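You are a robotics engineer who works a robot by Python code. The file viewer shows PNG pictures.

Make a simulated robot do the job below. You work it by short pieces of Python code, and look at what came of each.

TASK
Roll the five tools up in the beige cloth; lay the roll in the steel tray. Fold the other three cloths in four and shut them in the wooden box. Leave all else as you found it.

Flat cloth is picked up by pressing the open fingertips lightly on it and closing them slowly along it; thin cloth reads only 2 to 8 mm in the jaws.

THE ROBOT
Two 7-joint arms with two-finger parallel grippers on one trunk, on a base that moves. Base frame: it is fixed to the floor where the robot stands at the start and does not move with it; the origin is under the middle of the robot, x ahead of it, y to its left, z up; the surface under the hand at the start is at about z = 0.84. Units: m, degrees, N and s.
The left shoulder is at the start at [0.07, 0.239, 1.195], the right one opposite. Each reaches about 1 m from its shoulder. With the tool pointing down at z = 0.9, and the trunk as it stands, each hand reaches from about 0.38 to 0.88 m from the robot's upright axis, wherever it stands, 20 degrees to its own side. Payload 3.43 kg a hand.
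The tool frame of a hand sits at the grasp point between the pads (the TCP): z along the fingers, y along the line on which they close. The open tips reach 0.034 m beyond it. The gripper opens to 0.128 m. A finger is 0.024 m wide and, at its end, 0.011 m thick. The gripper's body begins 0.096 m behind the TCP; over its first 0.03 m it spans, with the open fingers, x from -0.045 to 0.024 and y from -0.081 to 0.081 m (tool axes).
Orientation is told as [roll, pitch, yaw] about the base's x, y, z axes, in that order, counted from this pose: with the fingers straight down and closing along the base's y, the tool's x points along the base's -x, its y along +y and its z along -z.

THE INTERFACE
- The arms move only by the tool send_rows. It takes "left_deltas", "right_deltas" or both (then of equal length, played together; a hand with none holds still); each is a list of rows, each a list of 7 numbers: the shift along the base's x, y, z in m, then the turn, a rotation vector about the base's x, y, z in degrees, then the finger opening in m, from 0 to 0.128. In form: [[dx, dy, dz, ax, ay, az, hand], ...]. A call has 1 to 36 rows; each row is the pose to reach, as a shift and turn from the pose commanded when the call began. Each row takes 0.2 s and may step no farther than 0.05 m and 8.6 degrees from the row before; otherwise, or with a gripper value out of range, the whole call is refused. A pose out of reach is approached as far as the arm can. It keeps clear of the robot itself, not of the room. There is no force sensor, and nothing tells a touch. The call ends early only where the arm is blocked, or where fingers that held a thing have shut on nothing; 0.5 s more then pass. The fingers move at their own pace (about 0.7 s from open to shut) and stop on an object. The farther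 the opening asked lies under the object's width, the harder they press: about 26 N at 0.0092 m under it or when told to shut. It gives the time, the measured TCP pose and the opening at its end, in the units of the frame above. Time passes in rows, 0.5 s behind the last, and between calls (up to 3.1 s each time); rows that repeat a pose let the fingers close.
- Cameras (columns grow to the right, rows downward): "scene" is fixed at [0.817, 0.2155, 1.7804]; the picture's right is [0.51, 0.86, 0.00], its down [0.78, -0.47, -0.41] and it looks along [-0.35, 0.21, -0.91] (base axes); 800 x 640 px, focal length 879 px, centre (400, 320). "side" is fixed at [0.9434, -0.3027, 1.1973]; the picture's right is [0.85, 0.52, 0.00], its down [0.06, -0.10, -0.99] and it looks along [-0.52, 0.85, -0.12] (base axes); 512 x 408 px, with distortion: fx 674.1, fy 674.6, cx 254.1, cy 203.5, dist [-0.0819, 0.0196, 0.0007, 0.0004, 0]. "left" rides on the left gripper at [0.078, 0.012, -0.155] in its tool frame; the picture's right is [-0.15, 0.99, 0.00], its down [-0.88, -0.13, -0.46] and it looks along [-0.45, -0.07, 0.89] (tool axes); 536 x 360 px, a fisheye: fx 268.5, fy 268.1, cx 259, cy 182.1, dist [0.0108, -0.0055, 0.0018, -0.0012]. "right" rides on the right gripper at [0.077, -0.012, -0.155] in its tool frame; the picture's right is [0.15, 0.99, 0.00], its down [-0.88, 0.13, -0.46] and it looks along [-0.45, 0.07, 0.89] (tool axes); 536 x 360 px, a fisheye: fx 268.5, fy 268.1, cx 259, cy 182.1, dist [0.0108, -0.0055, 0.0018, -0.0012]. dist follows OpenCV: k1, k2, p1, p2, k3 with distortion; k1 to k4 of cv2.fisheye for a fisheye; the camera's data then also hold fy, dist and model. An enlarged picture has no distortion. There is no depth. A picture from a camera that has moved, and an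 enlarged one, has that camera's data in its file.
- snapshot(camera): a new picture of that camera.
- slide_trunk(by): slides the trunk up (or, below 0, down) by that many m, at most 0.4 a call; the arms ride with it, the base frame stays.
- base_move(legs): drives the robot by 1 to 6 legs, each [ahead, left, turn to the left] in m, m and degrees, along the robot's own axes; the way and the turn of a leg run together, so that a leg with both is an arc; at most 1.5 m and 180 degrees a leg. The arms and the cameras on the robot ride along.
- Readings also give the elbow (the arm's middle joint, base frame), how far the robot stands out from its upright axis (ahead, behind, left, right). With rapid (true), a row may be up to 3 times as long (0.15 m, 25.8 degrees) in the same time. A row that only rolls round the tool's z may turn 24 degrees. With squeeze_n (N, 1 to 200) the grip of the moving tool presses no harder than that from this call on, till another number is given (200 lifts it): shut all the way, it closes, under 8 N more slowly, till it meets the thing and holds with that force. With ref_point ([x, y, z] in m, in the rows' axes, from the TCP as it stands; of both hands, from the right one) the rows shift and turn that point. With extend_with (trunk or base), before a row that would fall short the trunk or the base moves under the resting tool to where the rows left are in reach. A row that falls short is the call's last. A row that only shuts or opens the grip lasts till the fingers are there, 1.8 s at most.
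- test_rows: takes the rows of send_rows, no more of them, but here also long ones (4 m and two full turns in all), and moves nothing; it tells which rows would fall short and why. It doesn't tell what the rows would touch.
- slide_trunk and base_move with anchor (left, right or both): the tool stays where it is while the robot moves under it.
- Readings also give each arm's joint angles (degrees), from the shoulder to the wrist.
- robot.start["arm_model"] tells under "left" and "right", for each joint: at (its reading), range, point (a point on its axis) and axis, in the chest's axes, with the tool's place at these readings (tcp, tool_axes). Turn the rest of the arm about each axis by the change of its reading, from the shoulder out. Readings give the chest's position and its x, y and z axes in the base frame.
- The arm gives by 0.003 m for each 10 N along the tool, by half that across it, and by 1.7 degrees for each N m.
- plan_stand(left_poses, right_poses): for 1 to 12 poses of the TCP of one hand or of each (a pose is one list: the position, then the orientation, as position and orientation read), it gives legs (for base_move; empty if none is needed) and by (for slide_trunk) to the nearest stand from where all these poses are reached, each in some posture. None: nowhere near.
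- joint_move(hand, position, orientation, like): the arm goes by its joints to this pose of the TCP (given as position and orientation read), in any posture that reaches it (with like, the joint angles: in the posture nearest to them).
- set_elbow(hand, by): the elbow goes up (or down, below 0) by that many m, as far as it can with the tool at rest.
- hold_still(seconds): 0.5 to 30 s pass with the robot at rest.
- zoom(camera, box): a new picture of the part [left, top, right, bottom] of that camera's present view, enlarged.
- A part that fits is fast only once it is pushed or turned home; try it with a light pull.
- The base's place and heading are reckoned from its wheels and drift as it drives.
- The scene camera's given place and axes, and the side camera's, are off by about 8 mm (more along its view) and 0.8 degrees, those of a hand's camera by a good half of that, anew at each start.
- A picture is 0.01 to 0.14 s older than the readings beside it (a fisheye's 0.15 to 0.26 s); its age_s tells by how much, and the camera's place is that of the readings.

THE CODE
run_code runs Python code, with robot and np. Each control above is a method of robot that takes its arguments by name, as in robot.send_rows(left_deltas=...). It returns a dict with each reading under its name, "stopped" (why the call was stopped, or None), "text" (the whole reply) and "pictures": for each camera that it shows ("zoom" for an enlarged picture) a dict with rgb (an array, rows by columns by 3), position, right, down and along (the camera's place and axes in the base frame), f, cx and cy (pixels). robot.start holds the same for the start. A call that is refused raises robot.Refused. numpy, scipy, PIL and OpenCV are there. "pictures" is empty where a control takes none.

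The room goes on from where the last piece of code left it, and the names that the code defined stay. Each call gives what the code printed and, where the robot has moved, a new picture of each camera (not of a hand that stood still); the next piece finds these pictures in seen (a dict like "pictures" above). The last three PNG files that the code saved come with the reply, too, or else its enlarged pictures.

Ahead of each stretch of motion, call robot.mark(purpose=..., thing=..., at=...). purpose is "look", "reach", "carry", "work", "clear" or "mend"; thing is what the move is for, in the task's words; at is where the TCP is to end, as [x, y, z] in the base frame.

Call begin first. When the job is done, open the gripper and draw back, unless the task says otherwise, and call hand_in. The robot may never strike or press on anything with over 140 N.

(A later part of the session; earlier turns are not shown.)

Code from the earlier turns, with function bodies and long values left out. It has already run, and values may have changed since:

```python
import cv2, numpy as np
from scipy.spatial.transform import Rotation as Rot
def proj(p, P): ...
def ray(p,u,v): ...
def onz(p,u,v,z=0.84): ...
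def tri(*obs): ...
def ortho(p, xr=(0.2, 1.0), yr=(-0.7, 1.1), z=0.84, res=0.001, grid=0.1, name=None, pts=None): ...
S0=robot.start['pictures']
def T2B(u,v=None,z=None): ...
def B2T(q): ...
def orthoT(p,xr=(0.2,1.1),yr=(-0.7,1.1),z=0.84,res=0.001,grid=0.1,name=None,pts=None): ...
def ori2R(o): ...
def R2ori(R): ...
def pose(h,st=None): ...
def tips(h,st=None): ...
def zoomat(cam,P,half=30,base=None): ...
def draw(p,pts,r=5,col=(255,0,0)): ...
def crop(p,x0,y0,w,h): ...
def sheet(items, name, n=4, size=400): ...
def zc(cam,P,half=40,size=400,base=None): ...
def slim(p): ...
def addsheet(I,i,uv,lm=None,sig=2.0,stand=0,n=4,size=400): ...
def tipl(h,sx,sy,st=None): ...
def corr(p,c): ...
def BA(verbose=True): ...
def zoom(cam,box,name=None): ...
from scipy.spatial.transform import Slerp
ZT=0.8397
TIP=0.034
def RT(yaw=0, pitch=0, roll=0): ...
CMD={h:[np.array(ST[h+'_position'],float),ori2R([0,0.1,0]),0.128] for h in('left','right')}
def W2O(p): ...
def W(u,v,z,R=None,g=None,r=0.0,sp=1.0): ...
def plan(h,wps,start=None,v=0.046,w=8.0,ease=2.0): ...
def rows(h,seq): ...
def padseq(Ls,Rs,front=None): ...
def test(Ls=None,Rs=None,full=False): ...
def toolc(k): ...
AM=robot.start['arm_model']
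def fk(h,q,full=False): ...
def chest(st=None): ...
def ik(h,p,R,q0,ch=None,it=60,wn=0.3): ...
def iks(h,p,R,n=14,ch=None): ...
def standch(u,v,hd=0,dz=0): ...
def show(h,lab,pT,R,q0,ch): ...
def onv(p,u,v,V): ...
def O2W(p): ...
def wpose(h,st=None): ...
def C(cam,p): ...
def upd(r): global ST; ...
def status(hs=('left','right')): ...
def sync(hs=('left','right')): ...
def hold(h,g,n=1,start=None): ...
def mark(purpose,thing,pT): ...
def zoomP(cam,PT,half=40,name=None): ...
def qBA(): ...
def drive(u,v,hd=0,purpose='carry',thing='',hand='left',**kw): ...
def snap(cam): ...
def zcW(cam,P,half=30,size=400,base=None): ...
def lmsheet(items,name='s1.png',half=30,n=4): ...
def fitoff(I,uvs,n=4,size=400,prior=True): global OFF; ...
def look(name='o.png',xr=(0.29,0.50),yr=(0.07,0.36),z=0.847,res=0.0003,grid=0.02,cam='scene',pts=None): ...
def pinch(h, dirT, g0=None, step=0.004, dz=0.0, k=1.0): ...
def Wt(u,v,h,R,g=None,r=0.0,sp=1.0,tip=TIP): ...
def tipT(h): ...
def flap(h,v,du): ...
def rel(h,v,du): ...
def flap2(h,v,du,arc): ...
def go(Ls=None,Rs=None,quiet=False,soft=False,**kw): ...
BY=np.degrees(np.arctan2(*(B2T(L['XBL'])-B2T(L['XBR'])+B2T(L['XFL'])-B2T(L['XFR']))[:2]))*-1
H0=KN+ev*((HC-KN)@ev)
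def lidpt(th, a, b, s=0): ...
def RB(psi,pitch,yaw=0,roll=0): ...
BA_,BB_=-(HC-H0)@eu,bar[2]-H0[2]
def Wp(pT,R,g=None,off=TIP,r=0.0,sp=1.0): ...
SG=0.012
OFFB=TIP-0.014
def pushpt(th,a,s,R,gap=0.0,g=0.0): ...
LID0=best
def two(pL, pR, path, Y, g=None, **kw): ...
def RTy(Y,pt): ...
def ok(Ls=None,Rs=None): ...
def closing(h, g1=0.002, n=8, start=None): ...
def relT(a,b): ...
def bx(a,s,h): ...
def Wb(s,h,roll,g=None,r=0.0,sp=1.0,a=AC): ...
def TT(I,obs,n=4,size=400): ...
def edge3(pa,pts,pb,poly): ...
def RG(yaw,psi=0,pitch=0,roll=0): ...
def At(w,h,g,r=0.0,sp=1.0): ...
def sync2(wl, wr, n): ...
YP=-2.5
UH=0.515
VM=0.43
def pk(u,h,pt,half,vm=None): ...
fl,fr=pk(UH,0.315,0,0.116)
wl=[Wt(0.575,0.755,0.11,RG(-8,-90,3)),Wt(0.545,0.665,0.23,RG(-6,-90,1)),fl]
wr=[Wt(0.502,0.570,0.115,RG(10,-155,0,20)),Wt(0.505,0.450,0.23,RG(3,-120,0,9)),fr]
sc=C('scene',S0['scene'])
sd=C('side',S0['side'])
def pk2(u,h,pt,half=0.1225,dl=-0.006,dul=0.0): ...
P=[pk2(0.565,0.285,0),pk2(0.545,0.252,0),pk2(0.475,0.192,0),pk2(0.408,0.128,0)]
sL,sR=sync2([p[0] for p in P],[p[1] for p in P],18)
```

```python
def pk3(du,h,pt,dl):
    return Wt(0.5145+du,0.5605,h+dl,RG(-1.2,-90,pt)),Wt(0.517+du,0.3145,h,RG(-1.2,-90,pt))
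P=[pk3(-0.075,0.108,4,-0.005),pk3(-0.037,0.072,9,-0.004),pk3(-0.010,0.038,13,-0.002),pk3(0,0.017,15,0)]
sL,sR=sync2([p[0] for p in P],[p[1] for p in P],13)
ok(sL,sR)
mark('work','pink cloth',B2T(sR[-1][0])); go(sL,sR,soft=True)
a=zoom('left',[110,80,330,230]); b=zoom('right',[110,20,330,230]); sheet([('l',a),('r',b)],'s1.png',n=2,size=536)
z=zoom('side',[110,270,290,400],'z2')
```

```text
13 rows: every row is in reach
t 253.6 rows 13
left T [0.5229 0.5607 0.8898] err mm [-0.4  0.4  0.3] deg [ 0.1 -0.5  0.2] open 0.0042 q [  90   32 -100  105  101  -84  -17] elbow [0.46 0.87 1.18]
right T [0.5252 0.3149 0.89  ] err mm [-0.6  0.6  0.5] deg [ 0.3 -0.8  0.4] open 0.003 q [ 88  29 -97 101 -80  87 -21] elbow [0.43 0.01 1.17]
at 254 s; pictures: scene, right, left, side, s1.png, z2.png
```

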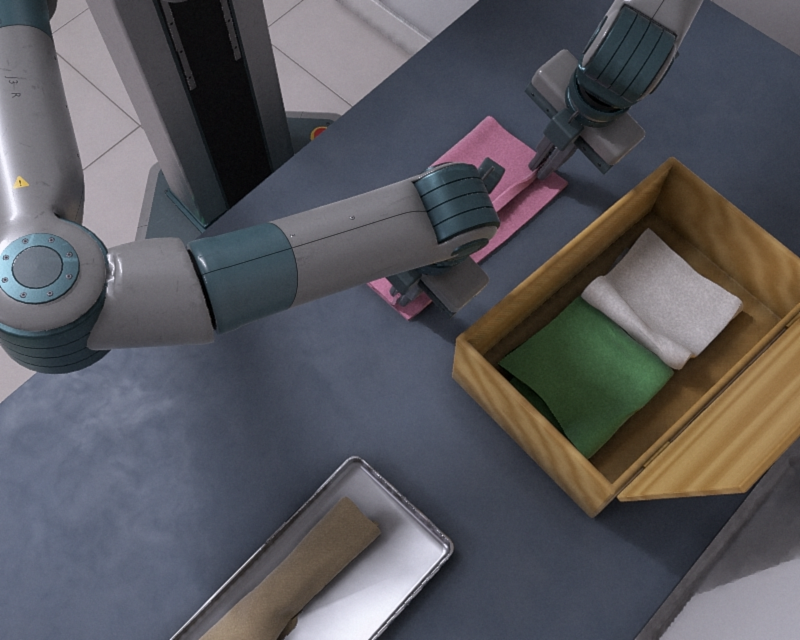

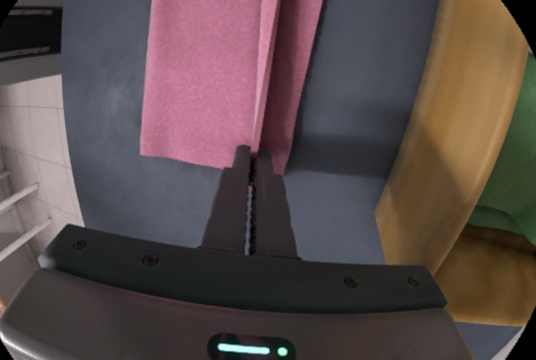

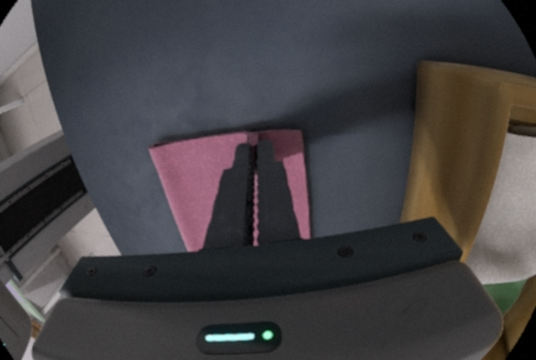

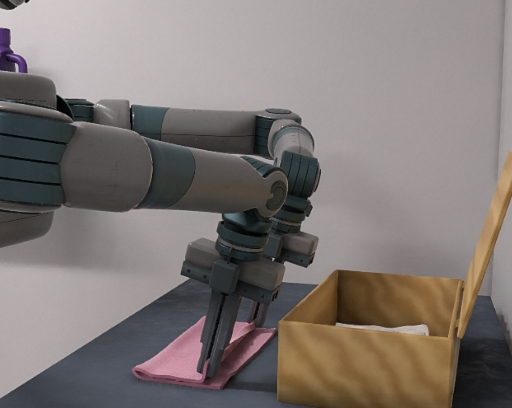

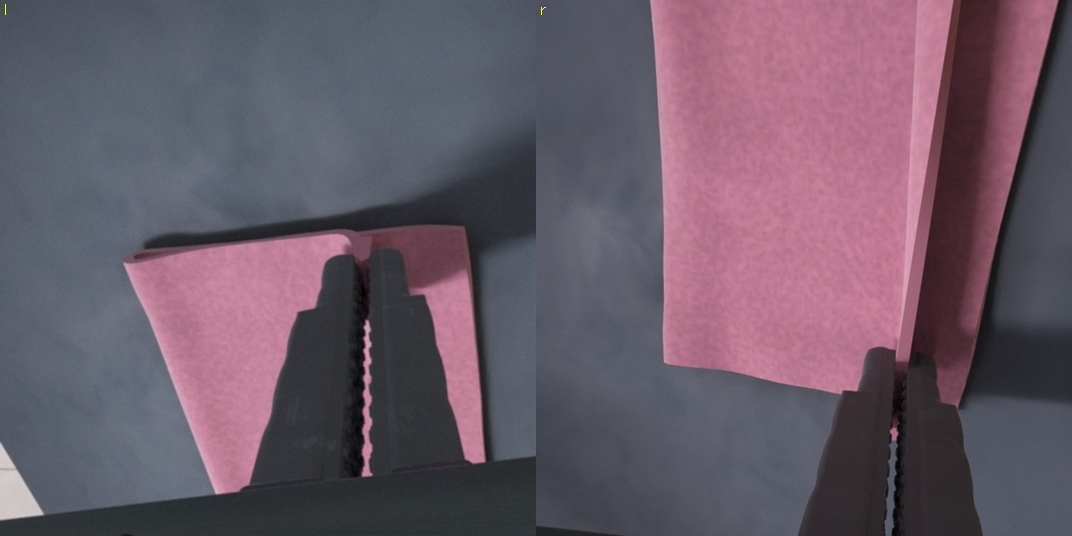

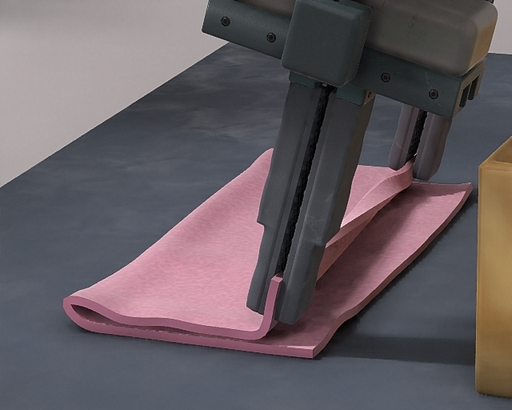

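```python
import inspect
status()
print(TIP, OFFB, SG, BA_, BB_, LID0, H0, BY)
```

```text
left T [0.5229 0.5607 0.8898] err mm [-0.4  0.4  0.3] deg [ 0.1 -0.5  0.2] open 0.0042 q [  90   32 -100  105  101  -84  -17] elbow [0.46 0.87 1.18]
right T [0.5252 0.3149 0.89  ] err mm [-0.6  0.6  0.5] deg [ 0.3 -0.8  0.4] open 0.003 q [ 88  29 -97 101 -80  87 -21] elbow [0.43 0.01 1.17]
0.034 0.020000000000000004 0.012 0.19729578709091716 0.03704077786356341 105.75 [0.8546 0.4456 0.9508] -2.869872555601064
at 254 s; pictures: none, as the robot has not moved
```

```python
from PIL import Image
for c in ['scene','side']:
    p=snap(c)
print(type(p), p.keys() if hasattr(p,'keys') else '')
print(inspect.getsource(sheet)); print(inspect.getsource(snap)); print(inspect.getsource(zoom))
look('o.png',xr=(0.33,0.70),yr=(0.24,0.66),z=ZT+0.005,res=0.0005,grid=0.02)
```

```text
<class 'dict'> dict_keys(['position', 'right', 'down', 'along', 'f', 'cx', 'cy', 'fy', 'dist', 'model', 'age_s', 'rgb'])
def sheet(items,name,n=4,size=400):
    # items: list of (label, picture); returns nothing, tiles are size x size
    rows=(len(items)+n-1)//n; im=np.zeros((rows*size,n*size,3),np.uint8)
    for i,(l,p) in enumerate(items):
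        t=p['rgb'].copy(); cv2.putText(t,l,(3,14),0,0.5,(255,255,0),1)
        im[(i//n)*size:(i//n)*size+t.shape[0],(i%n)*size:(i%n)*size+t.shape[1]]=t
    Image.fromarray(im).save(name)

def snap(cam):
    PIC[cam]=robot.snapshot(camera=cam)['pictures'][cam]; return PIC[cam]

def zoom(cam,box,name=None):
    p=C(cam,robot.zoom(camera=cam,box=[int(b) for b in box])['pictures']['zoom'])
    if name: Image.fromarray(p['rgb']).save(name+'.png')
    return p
at 254 s; pictures: o.png
```

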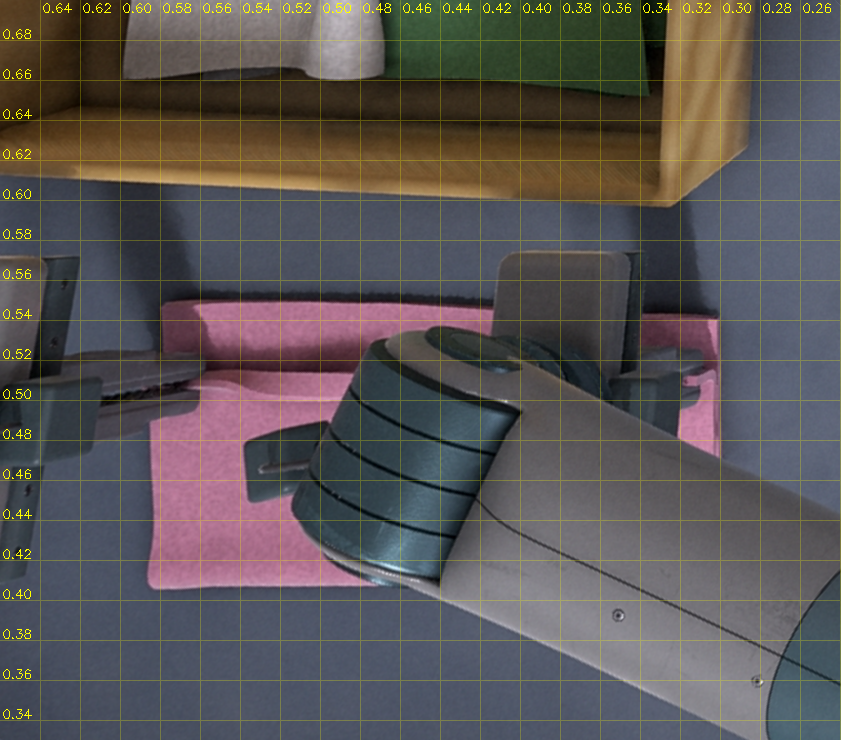

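```python
look('o.png',xr=(0.58,0.90),yr=(0.24,0.66),z=ZT+0.03,res=0.0005,grid=0.02)
Image.fromarray(snap('scene')['rgb']).save('s.png'); Image.fromarray(snap('side')['rgb']).save('sd.png')
```

```text
at 254 s; pictures: o.png, s.png, sd.png
```

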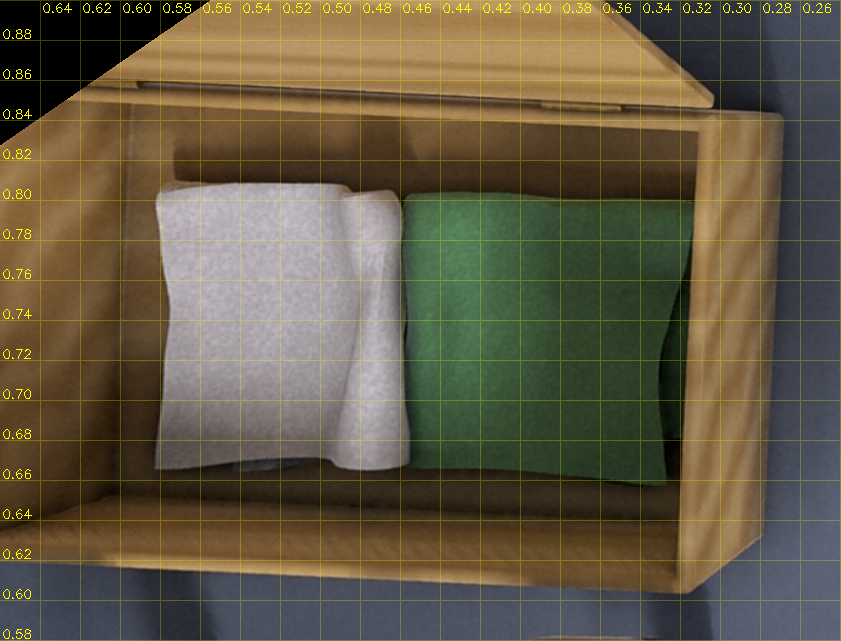

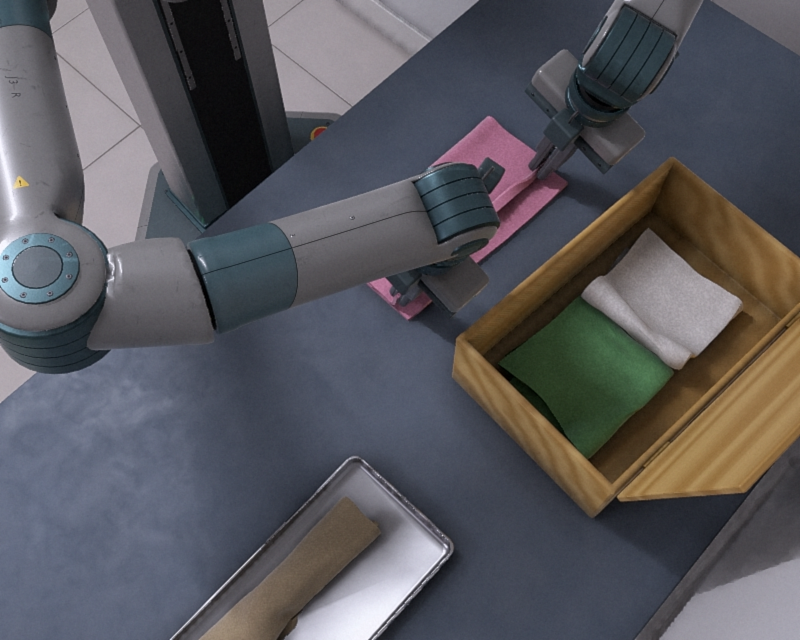

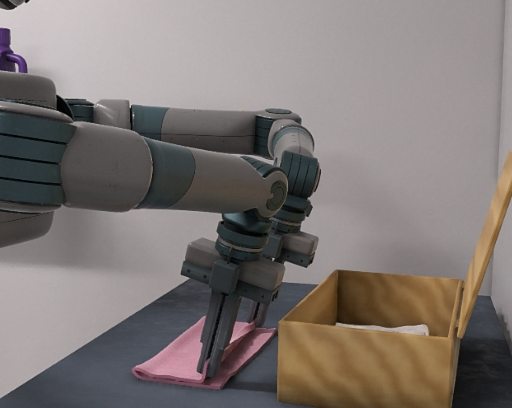

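```python
Rg=RG(-1.2,-90,15)
L1=hold('left',0.05,4); R1=hold('right',0.05,4)
RwL=RB(-90,-20)
L2=plan('left',[Wt(0.525,0.562,0.065,Rg,0.05,r=0.03),Wt(0.50,0.75,0.20,RwL,0.03)],start=L1[-1])
R2=plan('right',[Wt(0.527,0.315,0.065,Rg,0.05,r=0.03),Wt(0.476,0.442,0.075,RT(-1.2),0.06)],start=R1[-1])
print(len(L2),len(R2))
ok(L1+L2,R1+R2)
ql=np.array([90,32,-100,105,101,-84,-17.]); 
for p,R,g in L2: ql,e,el=ik('left',p,R,ql,wn=0)
print(ql.round(),e,B2T(el))
mark('clear','pink cloth',(0.527,0.315,ZT+0.10))
n0=len(L1)+3
Ls,Rs=padseq(L1+L2,R1+R2)
go(Ls[:4],Rs[:4])
look('o.png',xr=(0.36,0.62),yr=(0.24,0.66),z=ZT+0.005,res=0.0005,grid=0.02)
```

```text
9 15
19 rows: every row is in reach
[110.  69. -93. 137.  87. -88. -22.] 2.7251485340866586e-09 [0.2706 1.0612 1.2534]
t 260.0 rows 4
left T [0.5231 0.5609 0.8898] err mm [-0.2  0.6  0.3] deg [0.4 0.1 0.2] open 0.0502 q [  90   32 -100  104  101  -84  -18] elbow [0.46 0.87 1.18]
right T [0.5257 0.315  0.889 ] err mm [-0.1  0.7 -0.5] deg [-0.  -0.2  0.3] open 0.0499 q [ 87  28 -97 100 -80  87 -21] elbow [0.43 0.01 1.17]
at 260 s; pictures: scene, right, left, side, o.png
```

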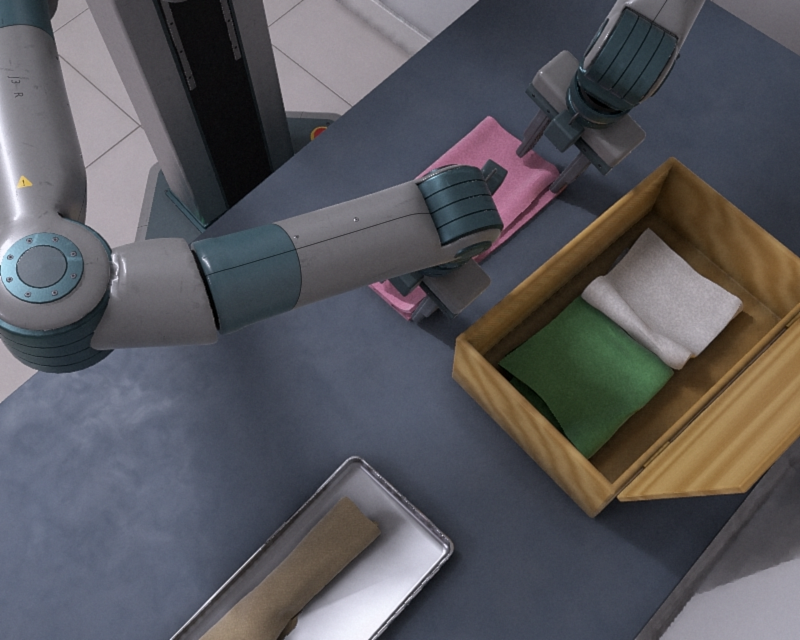

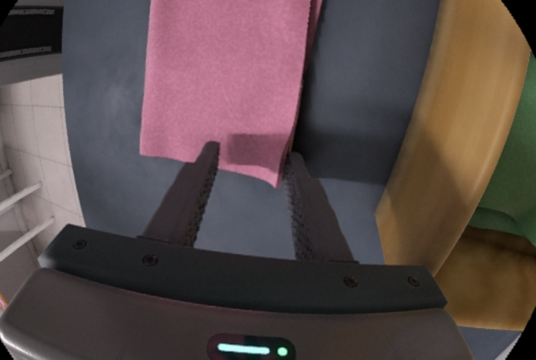

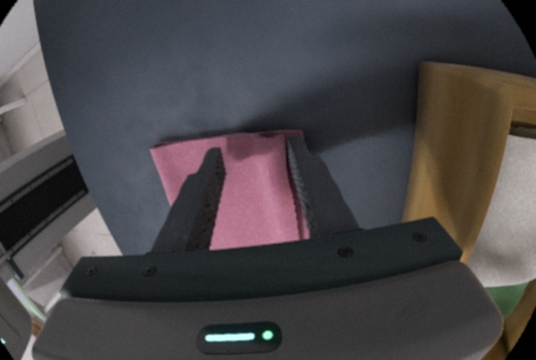

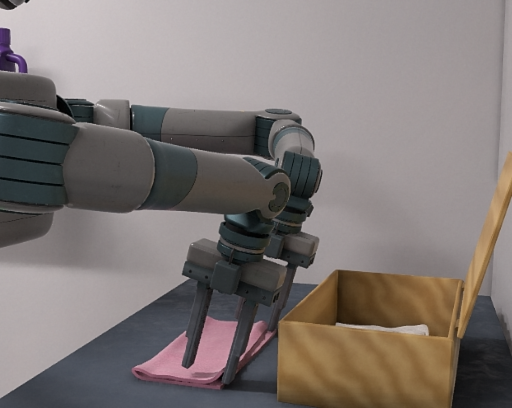

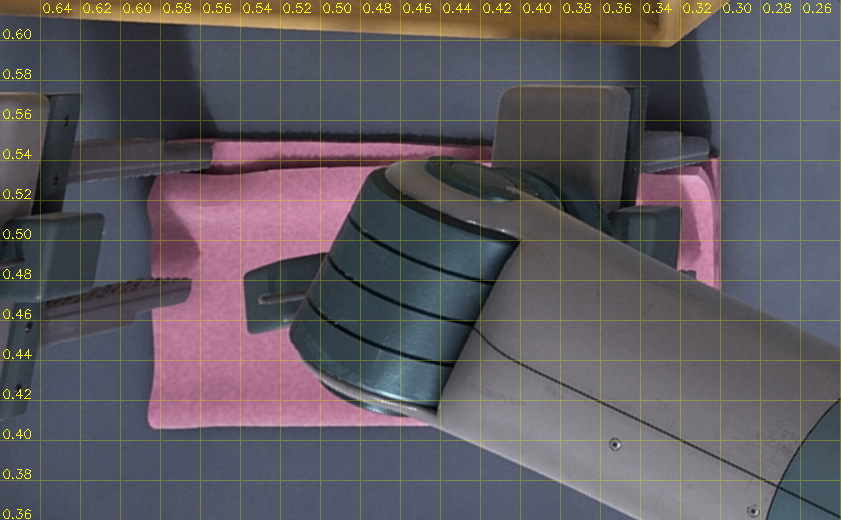

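```python
for u,v,h,pt in [(0.56,0.69,0.18,0),(0.58,0.70,0.2,-10),(0.60,0.70,0.2,-15),(0.62,0.70,0.22,-20),(0.55,0.70,0.12,10)]:
    L2=plan('left',[Wt(0.525,0.562,0.065,Rg,0.05,r=0.03),Wt(u,v,h,RB(-90,pt),0.03)])
    ql=np.array([90,32,-100,105,101,-84,-17.])
    for p,R,g in L2: ql,e,el=ik('left',p,R,ql,wn=0)
    print((u,v,h,pt),ql.round(),B2T(el))
# handle poses
for t in [56,40,20,0]:
    w=Wp(lidpt(t,BA_,BB_,SG),RB(-90,-45+10*t/56),0.03,OFFB)
    for p,R,g in plan('left',[w],start=L2[-1]): ql,e,el=ik('left',p,R,ql,wn=0)
    L2=[(p,R,g)]
    print(t,lidpt(t,BA_,BB_,SG),ql.round(),round(e,4),B2T(el))
print(AM['left']['range'])
```

```text
(0.56, 0.69, 0.18, 0) [105.  51. -95. 111. 101. -93. -29.] [0.3815 0.9763 1.2665]
(0.58, 0.7, 0.2, -10) [107.  54. -94. 115.  94. -90. -28.] [0.3631 0.9928 1.2726]
(0.6, 0.7, 0.2, -15) [107.  54. -94. 116.  90. -87. -28.] [0.3613 0.995  1.2705]
(0.62, 0.7, 0.22, -20) [108.  54. -94. 116.  86. -86. -28.] [0.3591 0.9954 1.2763]
(0.55, 0.7, 0.12, 10) [ 99.  49. -97. 105. 104. -93. -34.] [0.3945 0.9685 1.2359]
56 [0.7757 0.4615 1.1351] [108.  19. -94.  85.  74. -79. -22.] 0.0 [0.4782 0.7704 1.318 ]
40 [0.728  0.4639 1.106 ] [107.  23. -96.  99.  69. -80. -10.] 0.0 [0.474  0.7957 1.3108]
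20 [0.6827 0.4662 1.0531] [ 104.   25. -100.  112.   59.  -81.    3.] 0.0 [0.4766 0.8082 1.2868]
0 [0.6581 0.4674 0.9879] [  99.   24. -104.  119.   46.  -84.   12.] 0.0 [0.4849 0.8058 1.2453]
[[-66.0, 170.0], [-23.0, 147.0], [-147.0, 147.0], [2.0, 144.0], [-164.0, 164.0], [-115.0, 115.0], [-172.0, 172.0]]
at 260 s; pictures: none, as the robot has not moved
```

```python
RwL=RB(-90,-8)
L2=plan('left',[Wt(0.528,0.561,0.06,Rg,0.05,r=0.025),Wt(0.575,0.69,0.19,RwL,0.03)])
R2=plan('right',[Wt(0.530,0.315,0.06,Rg,0.05,r=0.025),Wt(0.476,0.442,0.075,RT(-1.2),0.06)])
print(len(L2),len(R2)); ok(L2,R2)
mark('reach','pink cloth',(0.476,0.442,ZT+0.075+TIP))
go(L2,R2)
look('o.png',xr=(0.36,0.62),yr=(0.26,0.62),z=ZT+0.008,res=0.0005,grid=0.02,cam='right')
look('o2.png',xr=(0.36,0.62),yr=(0.26,0.62),z=ZT+0.008,res=0.0005,grid=0.02)
```

```text
7 15
15 rows: every row is in reach
t 264.3 rows 15
left T [0.5701 0.691  1.0628] err mm [-0.2  0.7 -0.6] deg [0.1 0.1 0.3] open 0.0309 q [105  51 -93 116  95 -90 -26] elbow [0.37 0.99 1.27]
right T [0.4759 0.4422 0.9486] err mm [-0.1  0.2 -0.1] deg [0.1 0.1 0.6] open 0.059 q [ 91  16 -92 113 -90  88 -85] elbow [0.47 0.1  1.2 ]
at 264 s; pictures: scene, right, left, side, o.png, o2.png
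```

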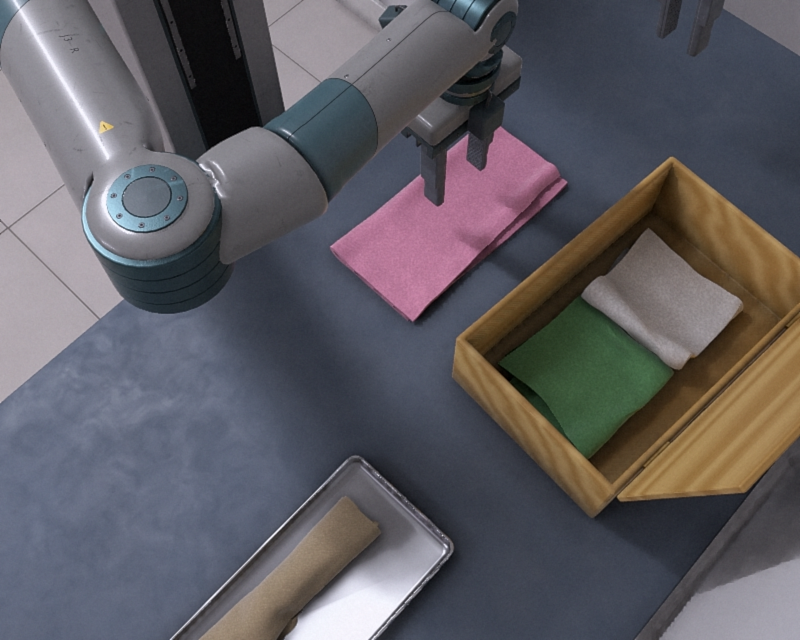

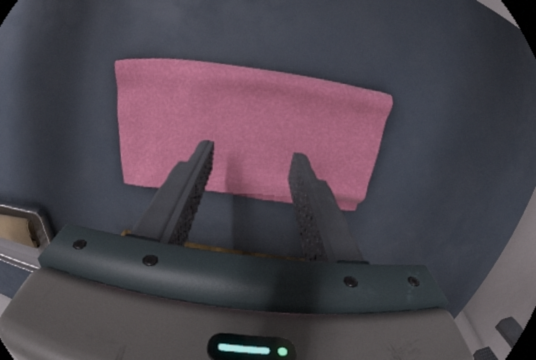

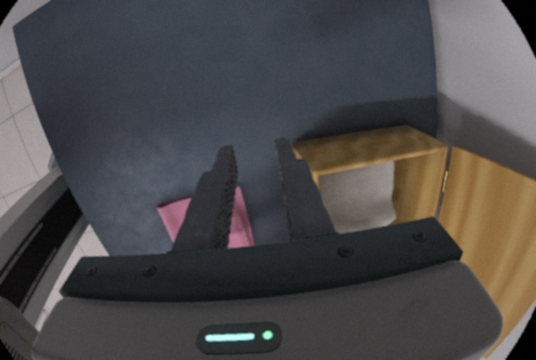

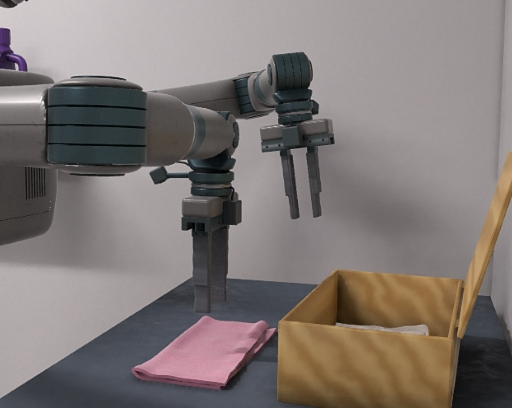

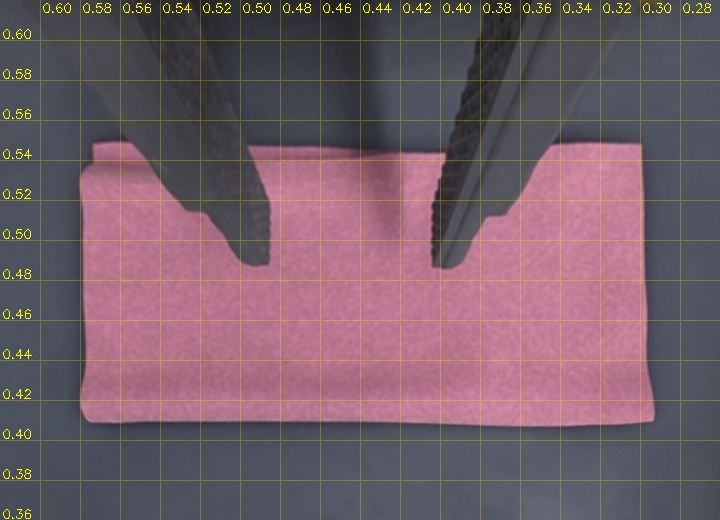

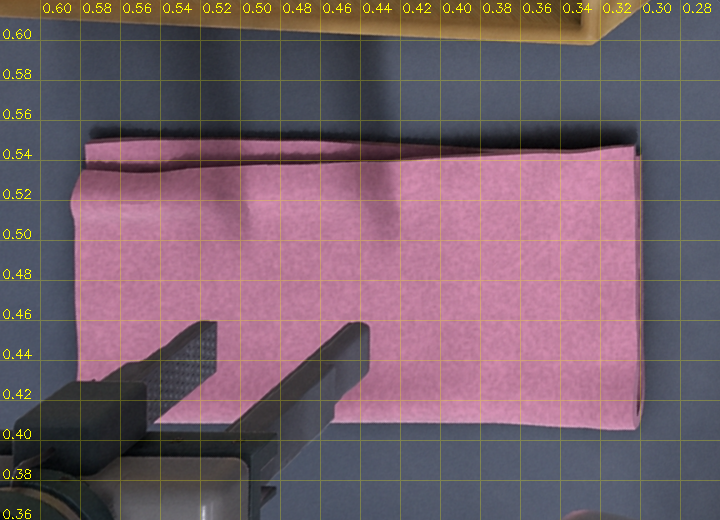

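```python
Rp=RT(-0.3)
R1=plan('right',[Wt(0.478,0.4385,0.02,Rp,0.06),Wt(0.478,0.4385,0.0058,Rp,0.06,sp=0.4)])
R2=closing('right',0.004,10,start=R1[-1])
ok(None,R1+R2)
mark('reach','pink cloth',(0.478,0.4385,ZT+0.0058+TIP))
go(None,R1+R2)
look('o.png',xr=(0.36,0.62),yr=(0.26,0.62),z=ZT+0.008,res=0.0005,grid=0.02,cam='right')
```

```text
14 rows: every row is in reach
t 268.0 rows 14
right T [0.478  0.4383 0.8825] err mm [ 0.  -0.2  2.7] deg [ 0.2 -0.   0.6] open 0.0102 q [ 85  16 -96 112 -98  84 -87] elbow [0.46 0.1  1.16]
at 268 s; pictures: scene, right, side, o.png
```

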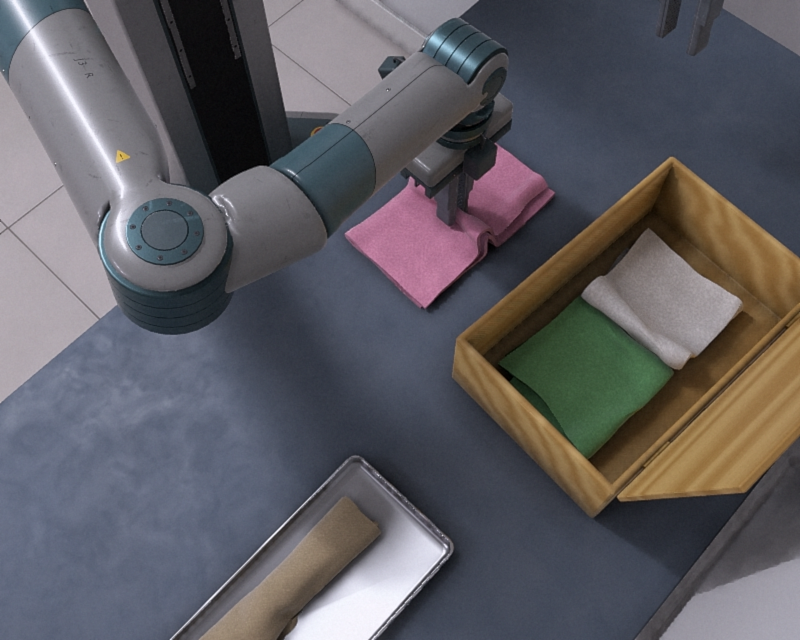

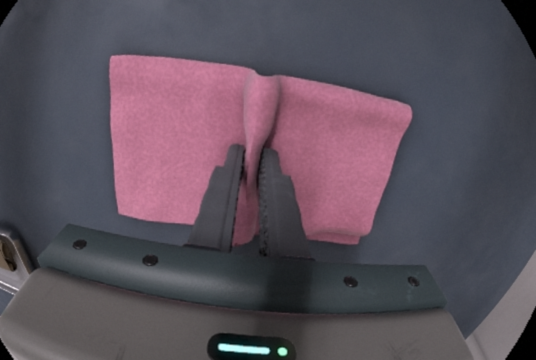

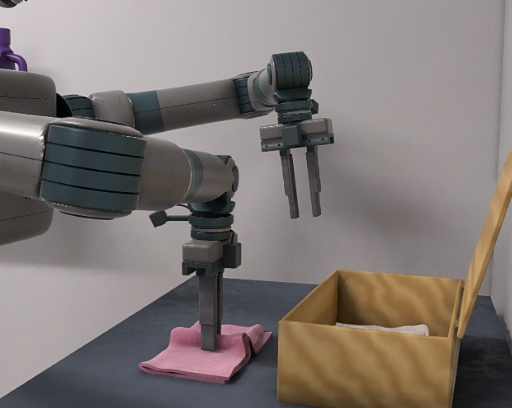

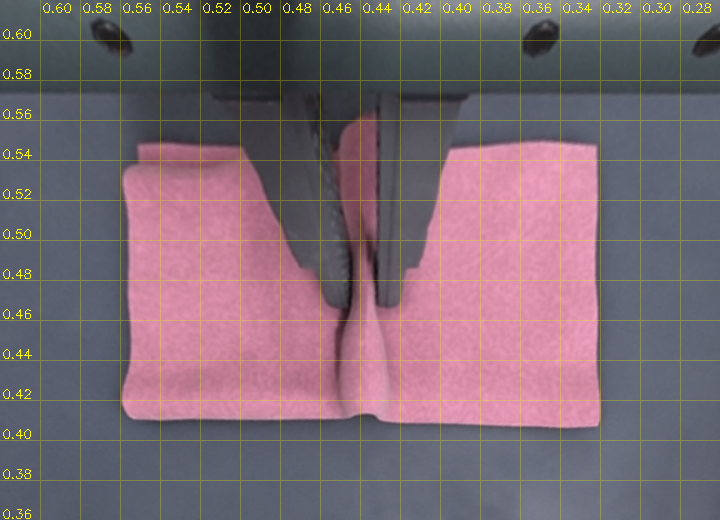

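```python
R1=plan('right',[Wt(0.478,0.4385,0.03,Rp,0.0005,sp=0.5),Wt(0.478,0.4385,0.20,Rp,0.0005,r=0.06,sp=0.8),Wt(0.60,0.30,0.255,RB(0,0),0.0005,r=0.06,sp=0.8),Wb(-0.235,0.245,0,0.0005,r=0.03,sp=0.8),Wb(-0.232,0.185,-1,0.0005,sp=0.7)])
ok(None,R1)
mark('carry','pink cloth',B2T(R1[-1][0]))
go(None,R1)
zoom('side',[230,200,512,408],'z1')
```

```text
19 rows: every row is in reach
t 272.4 rows 19
right T [0.7293 0.2199 1.0585] err mm [ 0.2 -0.2 -0.2] deg [0.3 0.3 0.8] open 0.0098 q [  97   24  -87   65  -87   99 -140] elbow [0.44 0.04 1.25]
at 273 s; pictures: scene, right, side, z1.png
```

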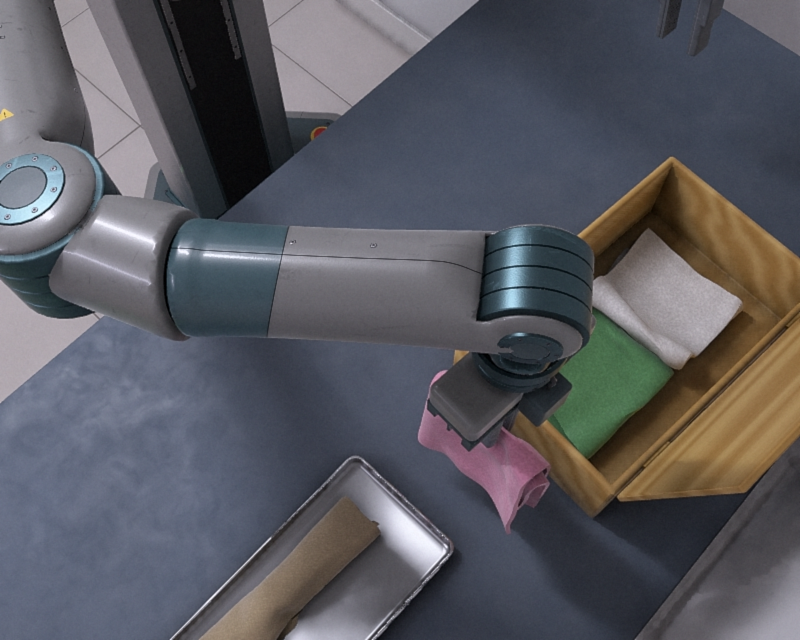

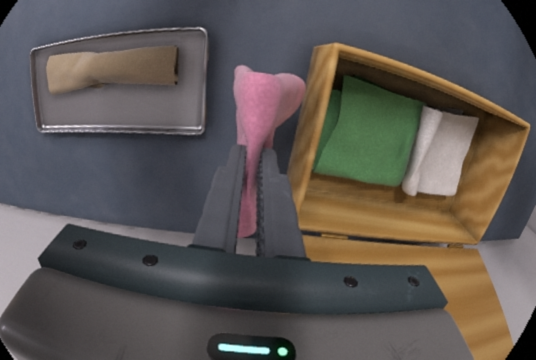

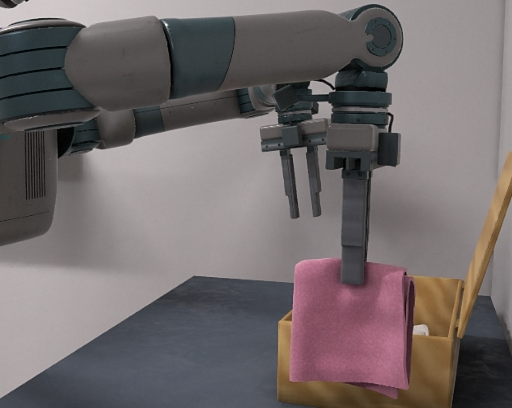

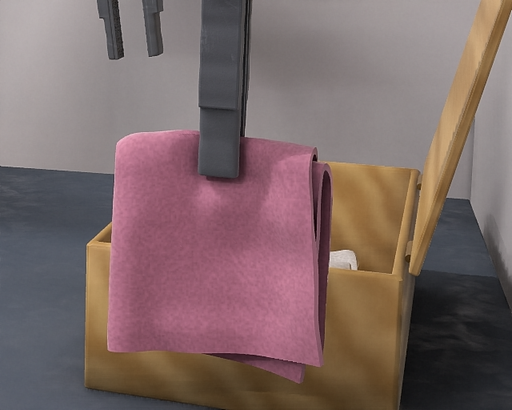

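```python
P=[(-0.225,0.167,-2),(-0.165,0.145,-8),(-0.115,0.126,-13),(-0.075,0.102,-17),(-0.046,0.078,-19),(-0.029,0.062,-19.5),(-0.019,0.060,-17)]
R1=plan('right',[Wb(s,h,ro,0.0005,r=0.015,sp=0.5) for s,h,ro in P])
ok(None,R1)
mark('carry','pink cloth',B2T(R1[-1][0]))
go(None,R1)
look('o.png',xr=(0.60,0.88),yr=(0.26,0.62),z=ZT+0.045,res=0.0005,grid=0.02,cam='right')
```

```text
14 rows: every row is in reach
t 277.5 rows 14
right T [0.7402 0.4427 0.9327] err mm [-0.1  0.5  0.5] deg [0.2 0.3 0.4] open 0.0098 q [  89  -12  -97   34  -96   97 -136] elbow [0.47 0.31 1.19]
at 277 s; pictures: scene, right, side, o.png
```

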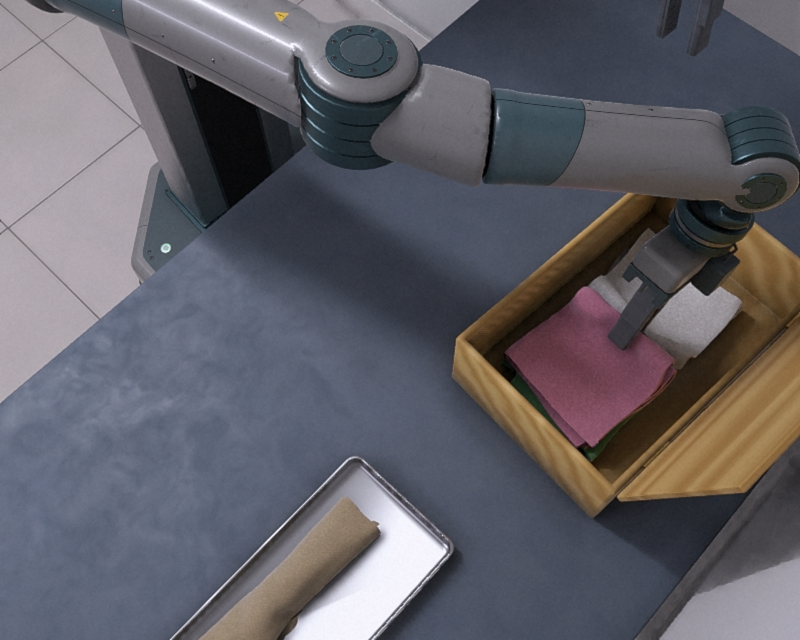

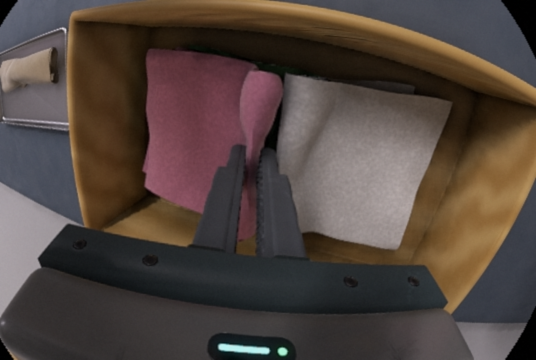

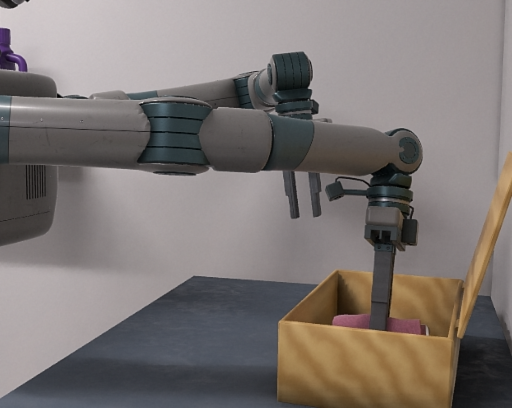

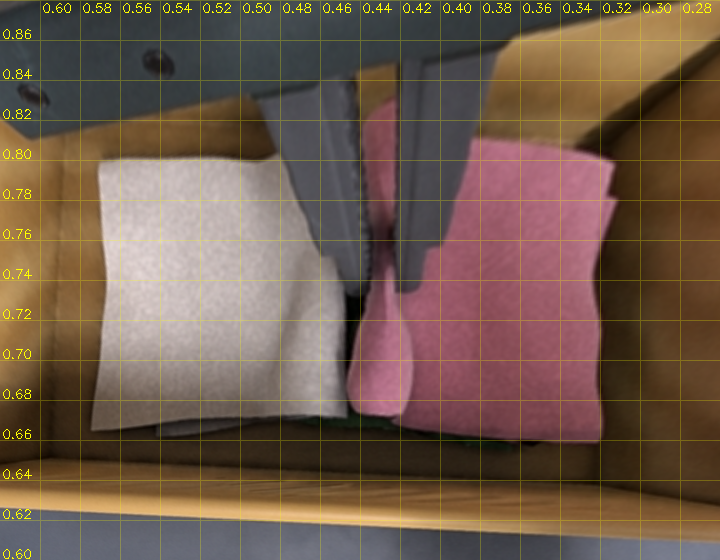

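```python
R1=hold('right',0.036,3)
R2=plan('right',[Wb(-0.008,0.085,-15,0.04,r=0.015,sp=0.6),Wb(-0.03,0.155,-6,0.04)],start=R1[-1])
ok(None,R1+R2)
mark('clear','pink cloth',B2T(R2[-1][0]))
go(None,R1+R2)
look('o.png',xr=(0.60,0.88),yr=(0.26,0.62),z=ZT+0.045,res=0.0005,grid=0.02,cam='right')
zoom('side',[270,240,480,408],'z1')
```

```text
8 rows: every row is in reach
t 279.6 rows 8
right T [0.7388 0.4252 1.0285] err mm [-0.6  0.4 -0. ] deg [0.  0.1 0.5] open 0.039 q [  96   -1  -90   47  -90   98 -132] elbow [0.48 0.23 1.24]
at 280 s; pictures: scene, right, side, o.png, z1.png
```

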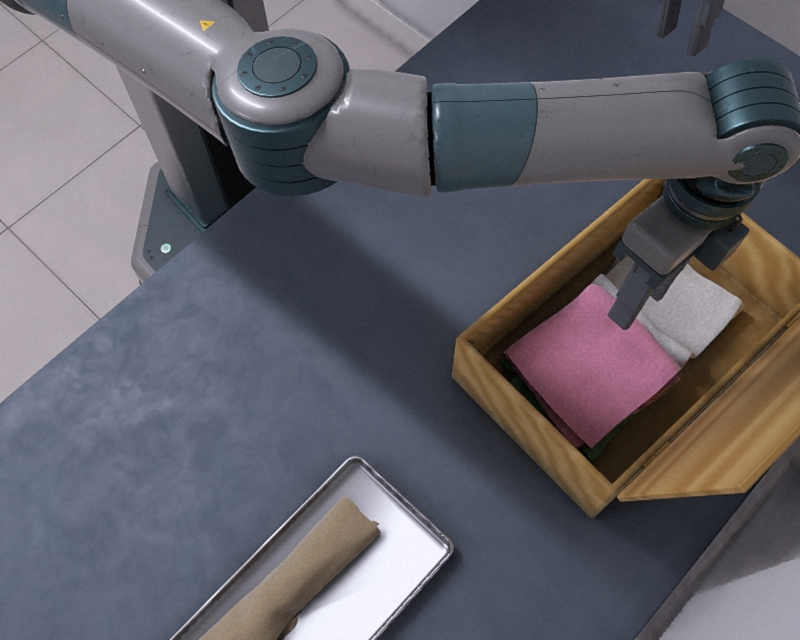

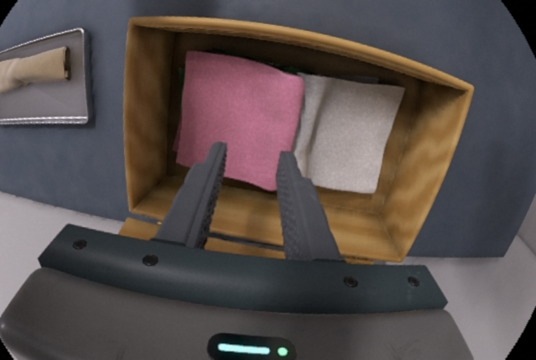

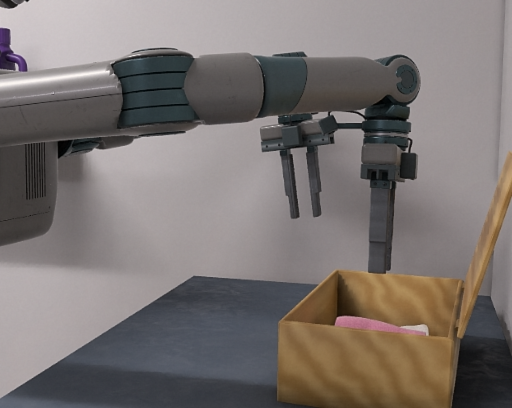

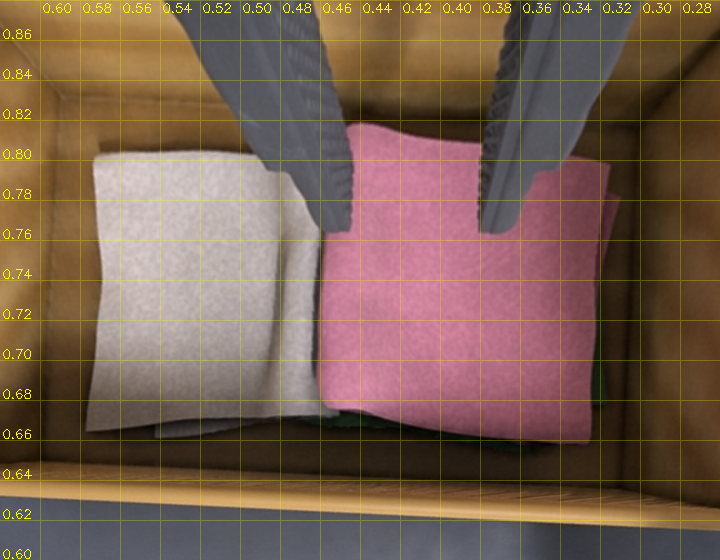

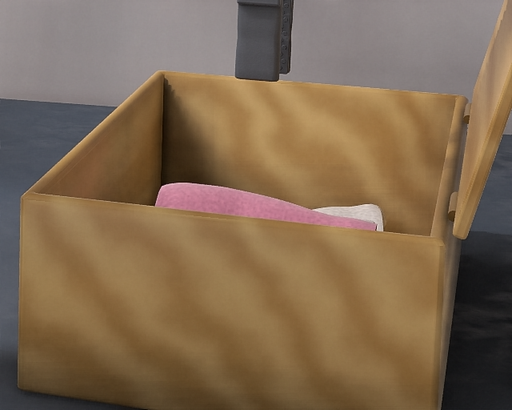

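```python
zoom('scene',[480,210,760,470],'z1')
snap('right'); zoom('right',[280,50,420,200],'z2')
snap('left'); zoom('left',[280,110,460,250],'z3')
```

```text
at 280 s; pictures: z1.png, z2.png, z3.png
```

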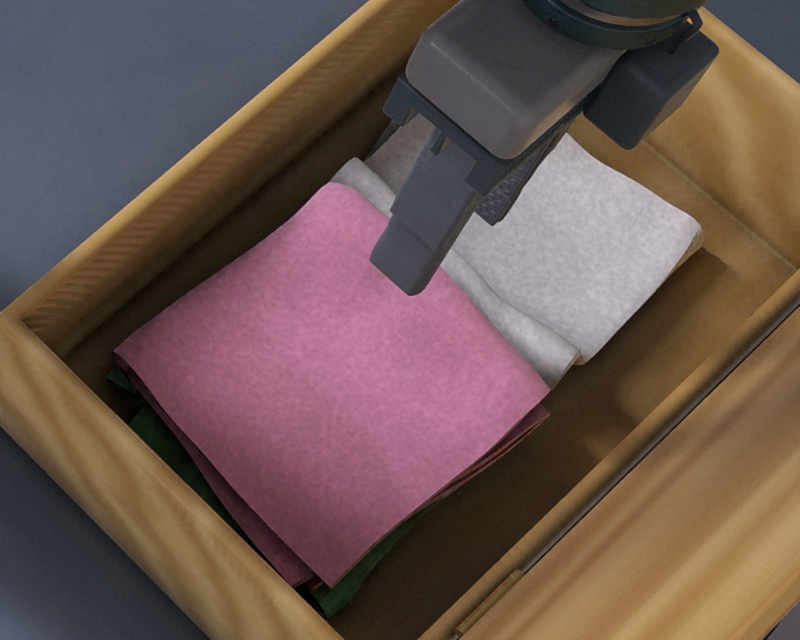

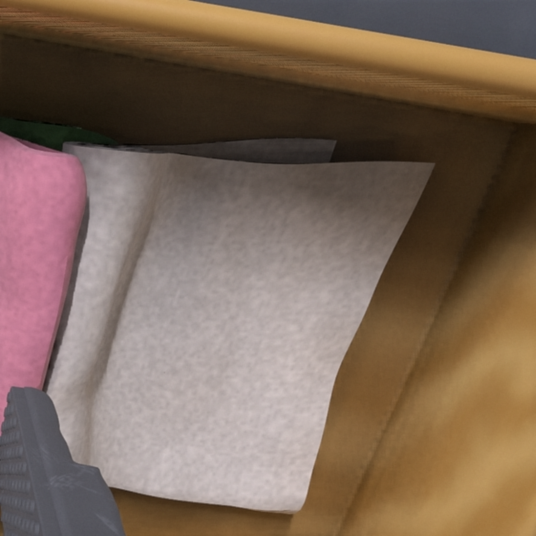

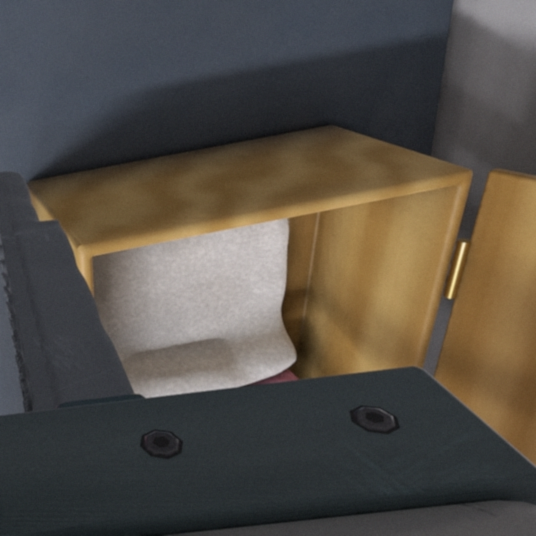

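```python
p=zoom('right',[280,50,420,200])
def onz(p,u,v,z):
    o,d=ray(p,u,v); return B2T(o+d*(z-o[2])/d[2])
for h in (0.012,0.02,0.03):
    print(h,'top',onz(p,433,163,ZT+h),'low',onz(p,335,141,ZT+h))
snap('side'); ps=zoom('side',[400,130,512,360],'z1')
snap('scene'); pc=zoom('scene',[590,300,800,560],'z2')
def mk(p,pts,name):
    im=p['rgb'].copy()
    for q in pts:
        uv=proj(p,T2B(np.array([q])))[0]
        cv2.circle(im,(int(round(uv[0])),int(round(uv[1]))),3,(255,0,0),1)
    Image.fromarray(im).save(name)
pts=[lidpt(LID0,a,b,s) for a in(0,0.221) for b in(-0.0015,0.0065) for s in(-0.169,0.169)]+[lidpt(LID0,BA_,BB_,s) for s in(-0.035,0.055)]+[np.array([0.957,v,z]) for v in (0.1,0.28,0.6,1.1) for z in(ZT,1.16)]
mk(ps,pts,'z1.png'); mk(pc,pts,'z2.png')
print(np.round(pts[:10],4))
```

```text
0.012 top [0.6651 0.5921 0.8517] low [0.6616 0.5541 0.8517]
0.02 top [0.6651 0.5884 0.8597] low [0.6616 0.5513 0.8597]
0.03 top [0.665  0.5838 0.8697] low [0.6617 0.5478 0.8697]
[[0.8447 0.2768 0.9513]
 [0.8616 0.6144 0.9513]
 [0.8524 0.2765 0.9491]
 [0.8693 0.614  0.9491]
 [0.9046 0.2738 1.164 ]
 [0.9215 0.6114 1.164 ]
 [0.9123 0.2734 1.1618]
 [0.9292 0.611  1.1618]
 [0.9419 0.4061 1.1307]
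 [0.9464 0.496  1.1307]]
at 280 s; pictures: z1.png, z2.png
```

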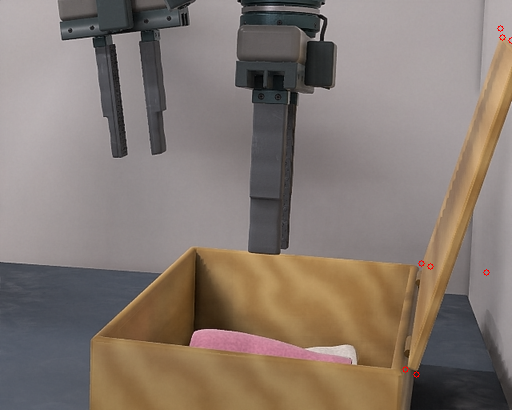

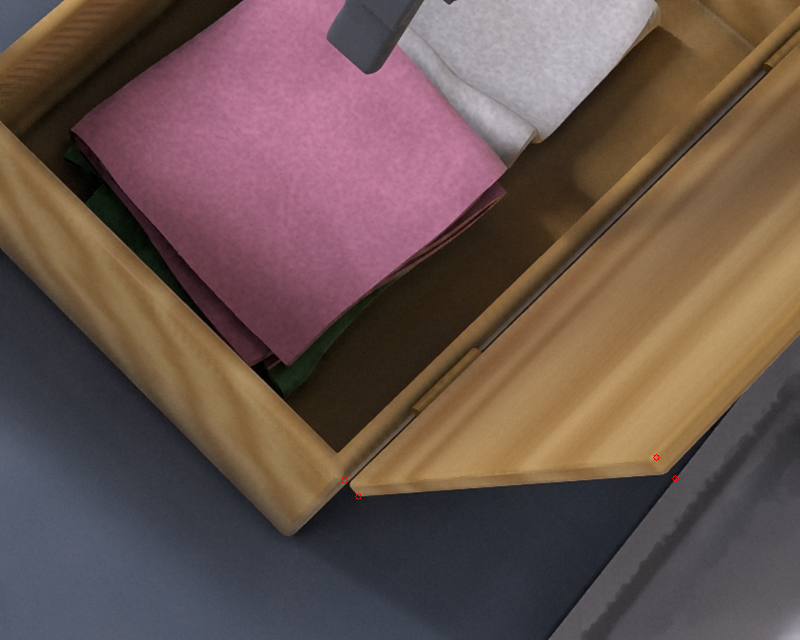

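```python
snap('left'); snap('right'); snap('side')
pl=zoom('left',[380,0,520,170],'z1'); pr=zoom('right',[420,170,536,320],'z2'); ps=zoom('side',[440,100,512,330],'z3')
for p in (pl,pr,ps): print(p['rgb'].shape,B2T(p['position']))
```

```text
(536, 536, 3) [0.5647 0.7675 1.222 ]
(536, 536, 3) [0.6627 0.4381 1.1847]
(410, 512, 3) [ 0.8291 -0.5296  1.1994]
at 280 s; pictures: z1.png, z2.png, z3.png
```

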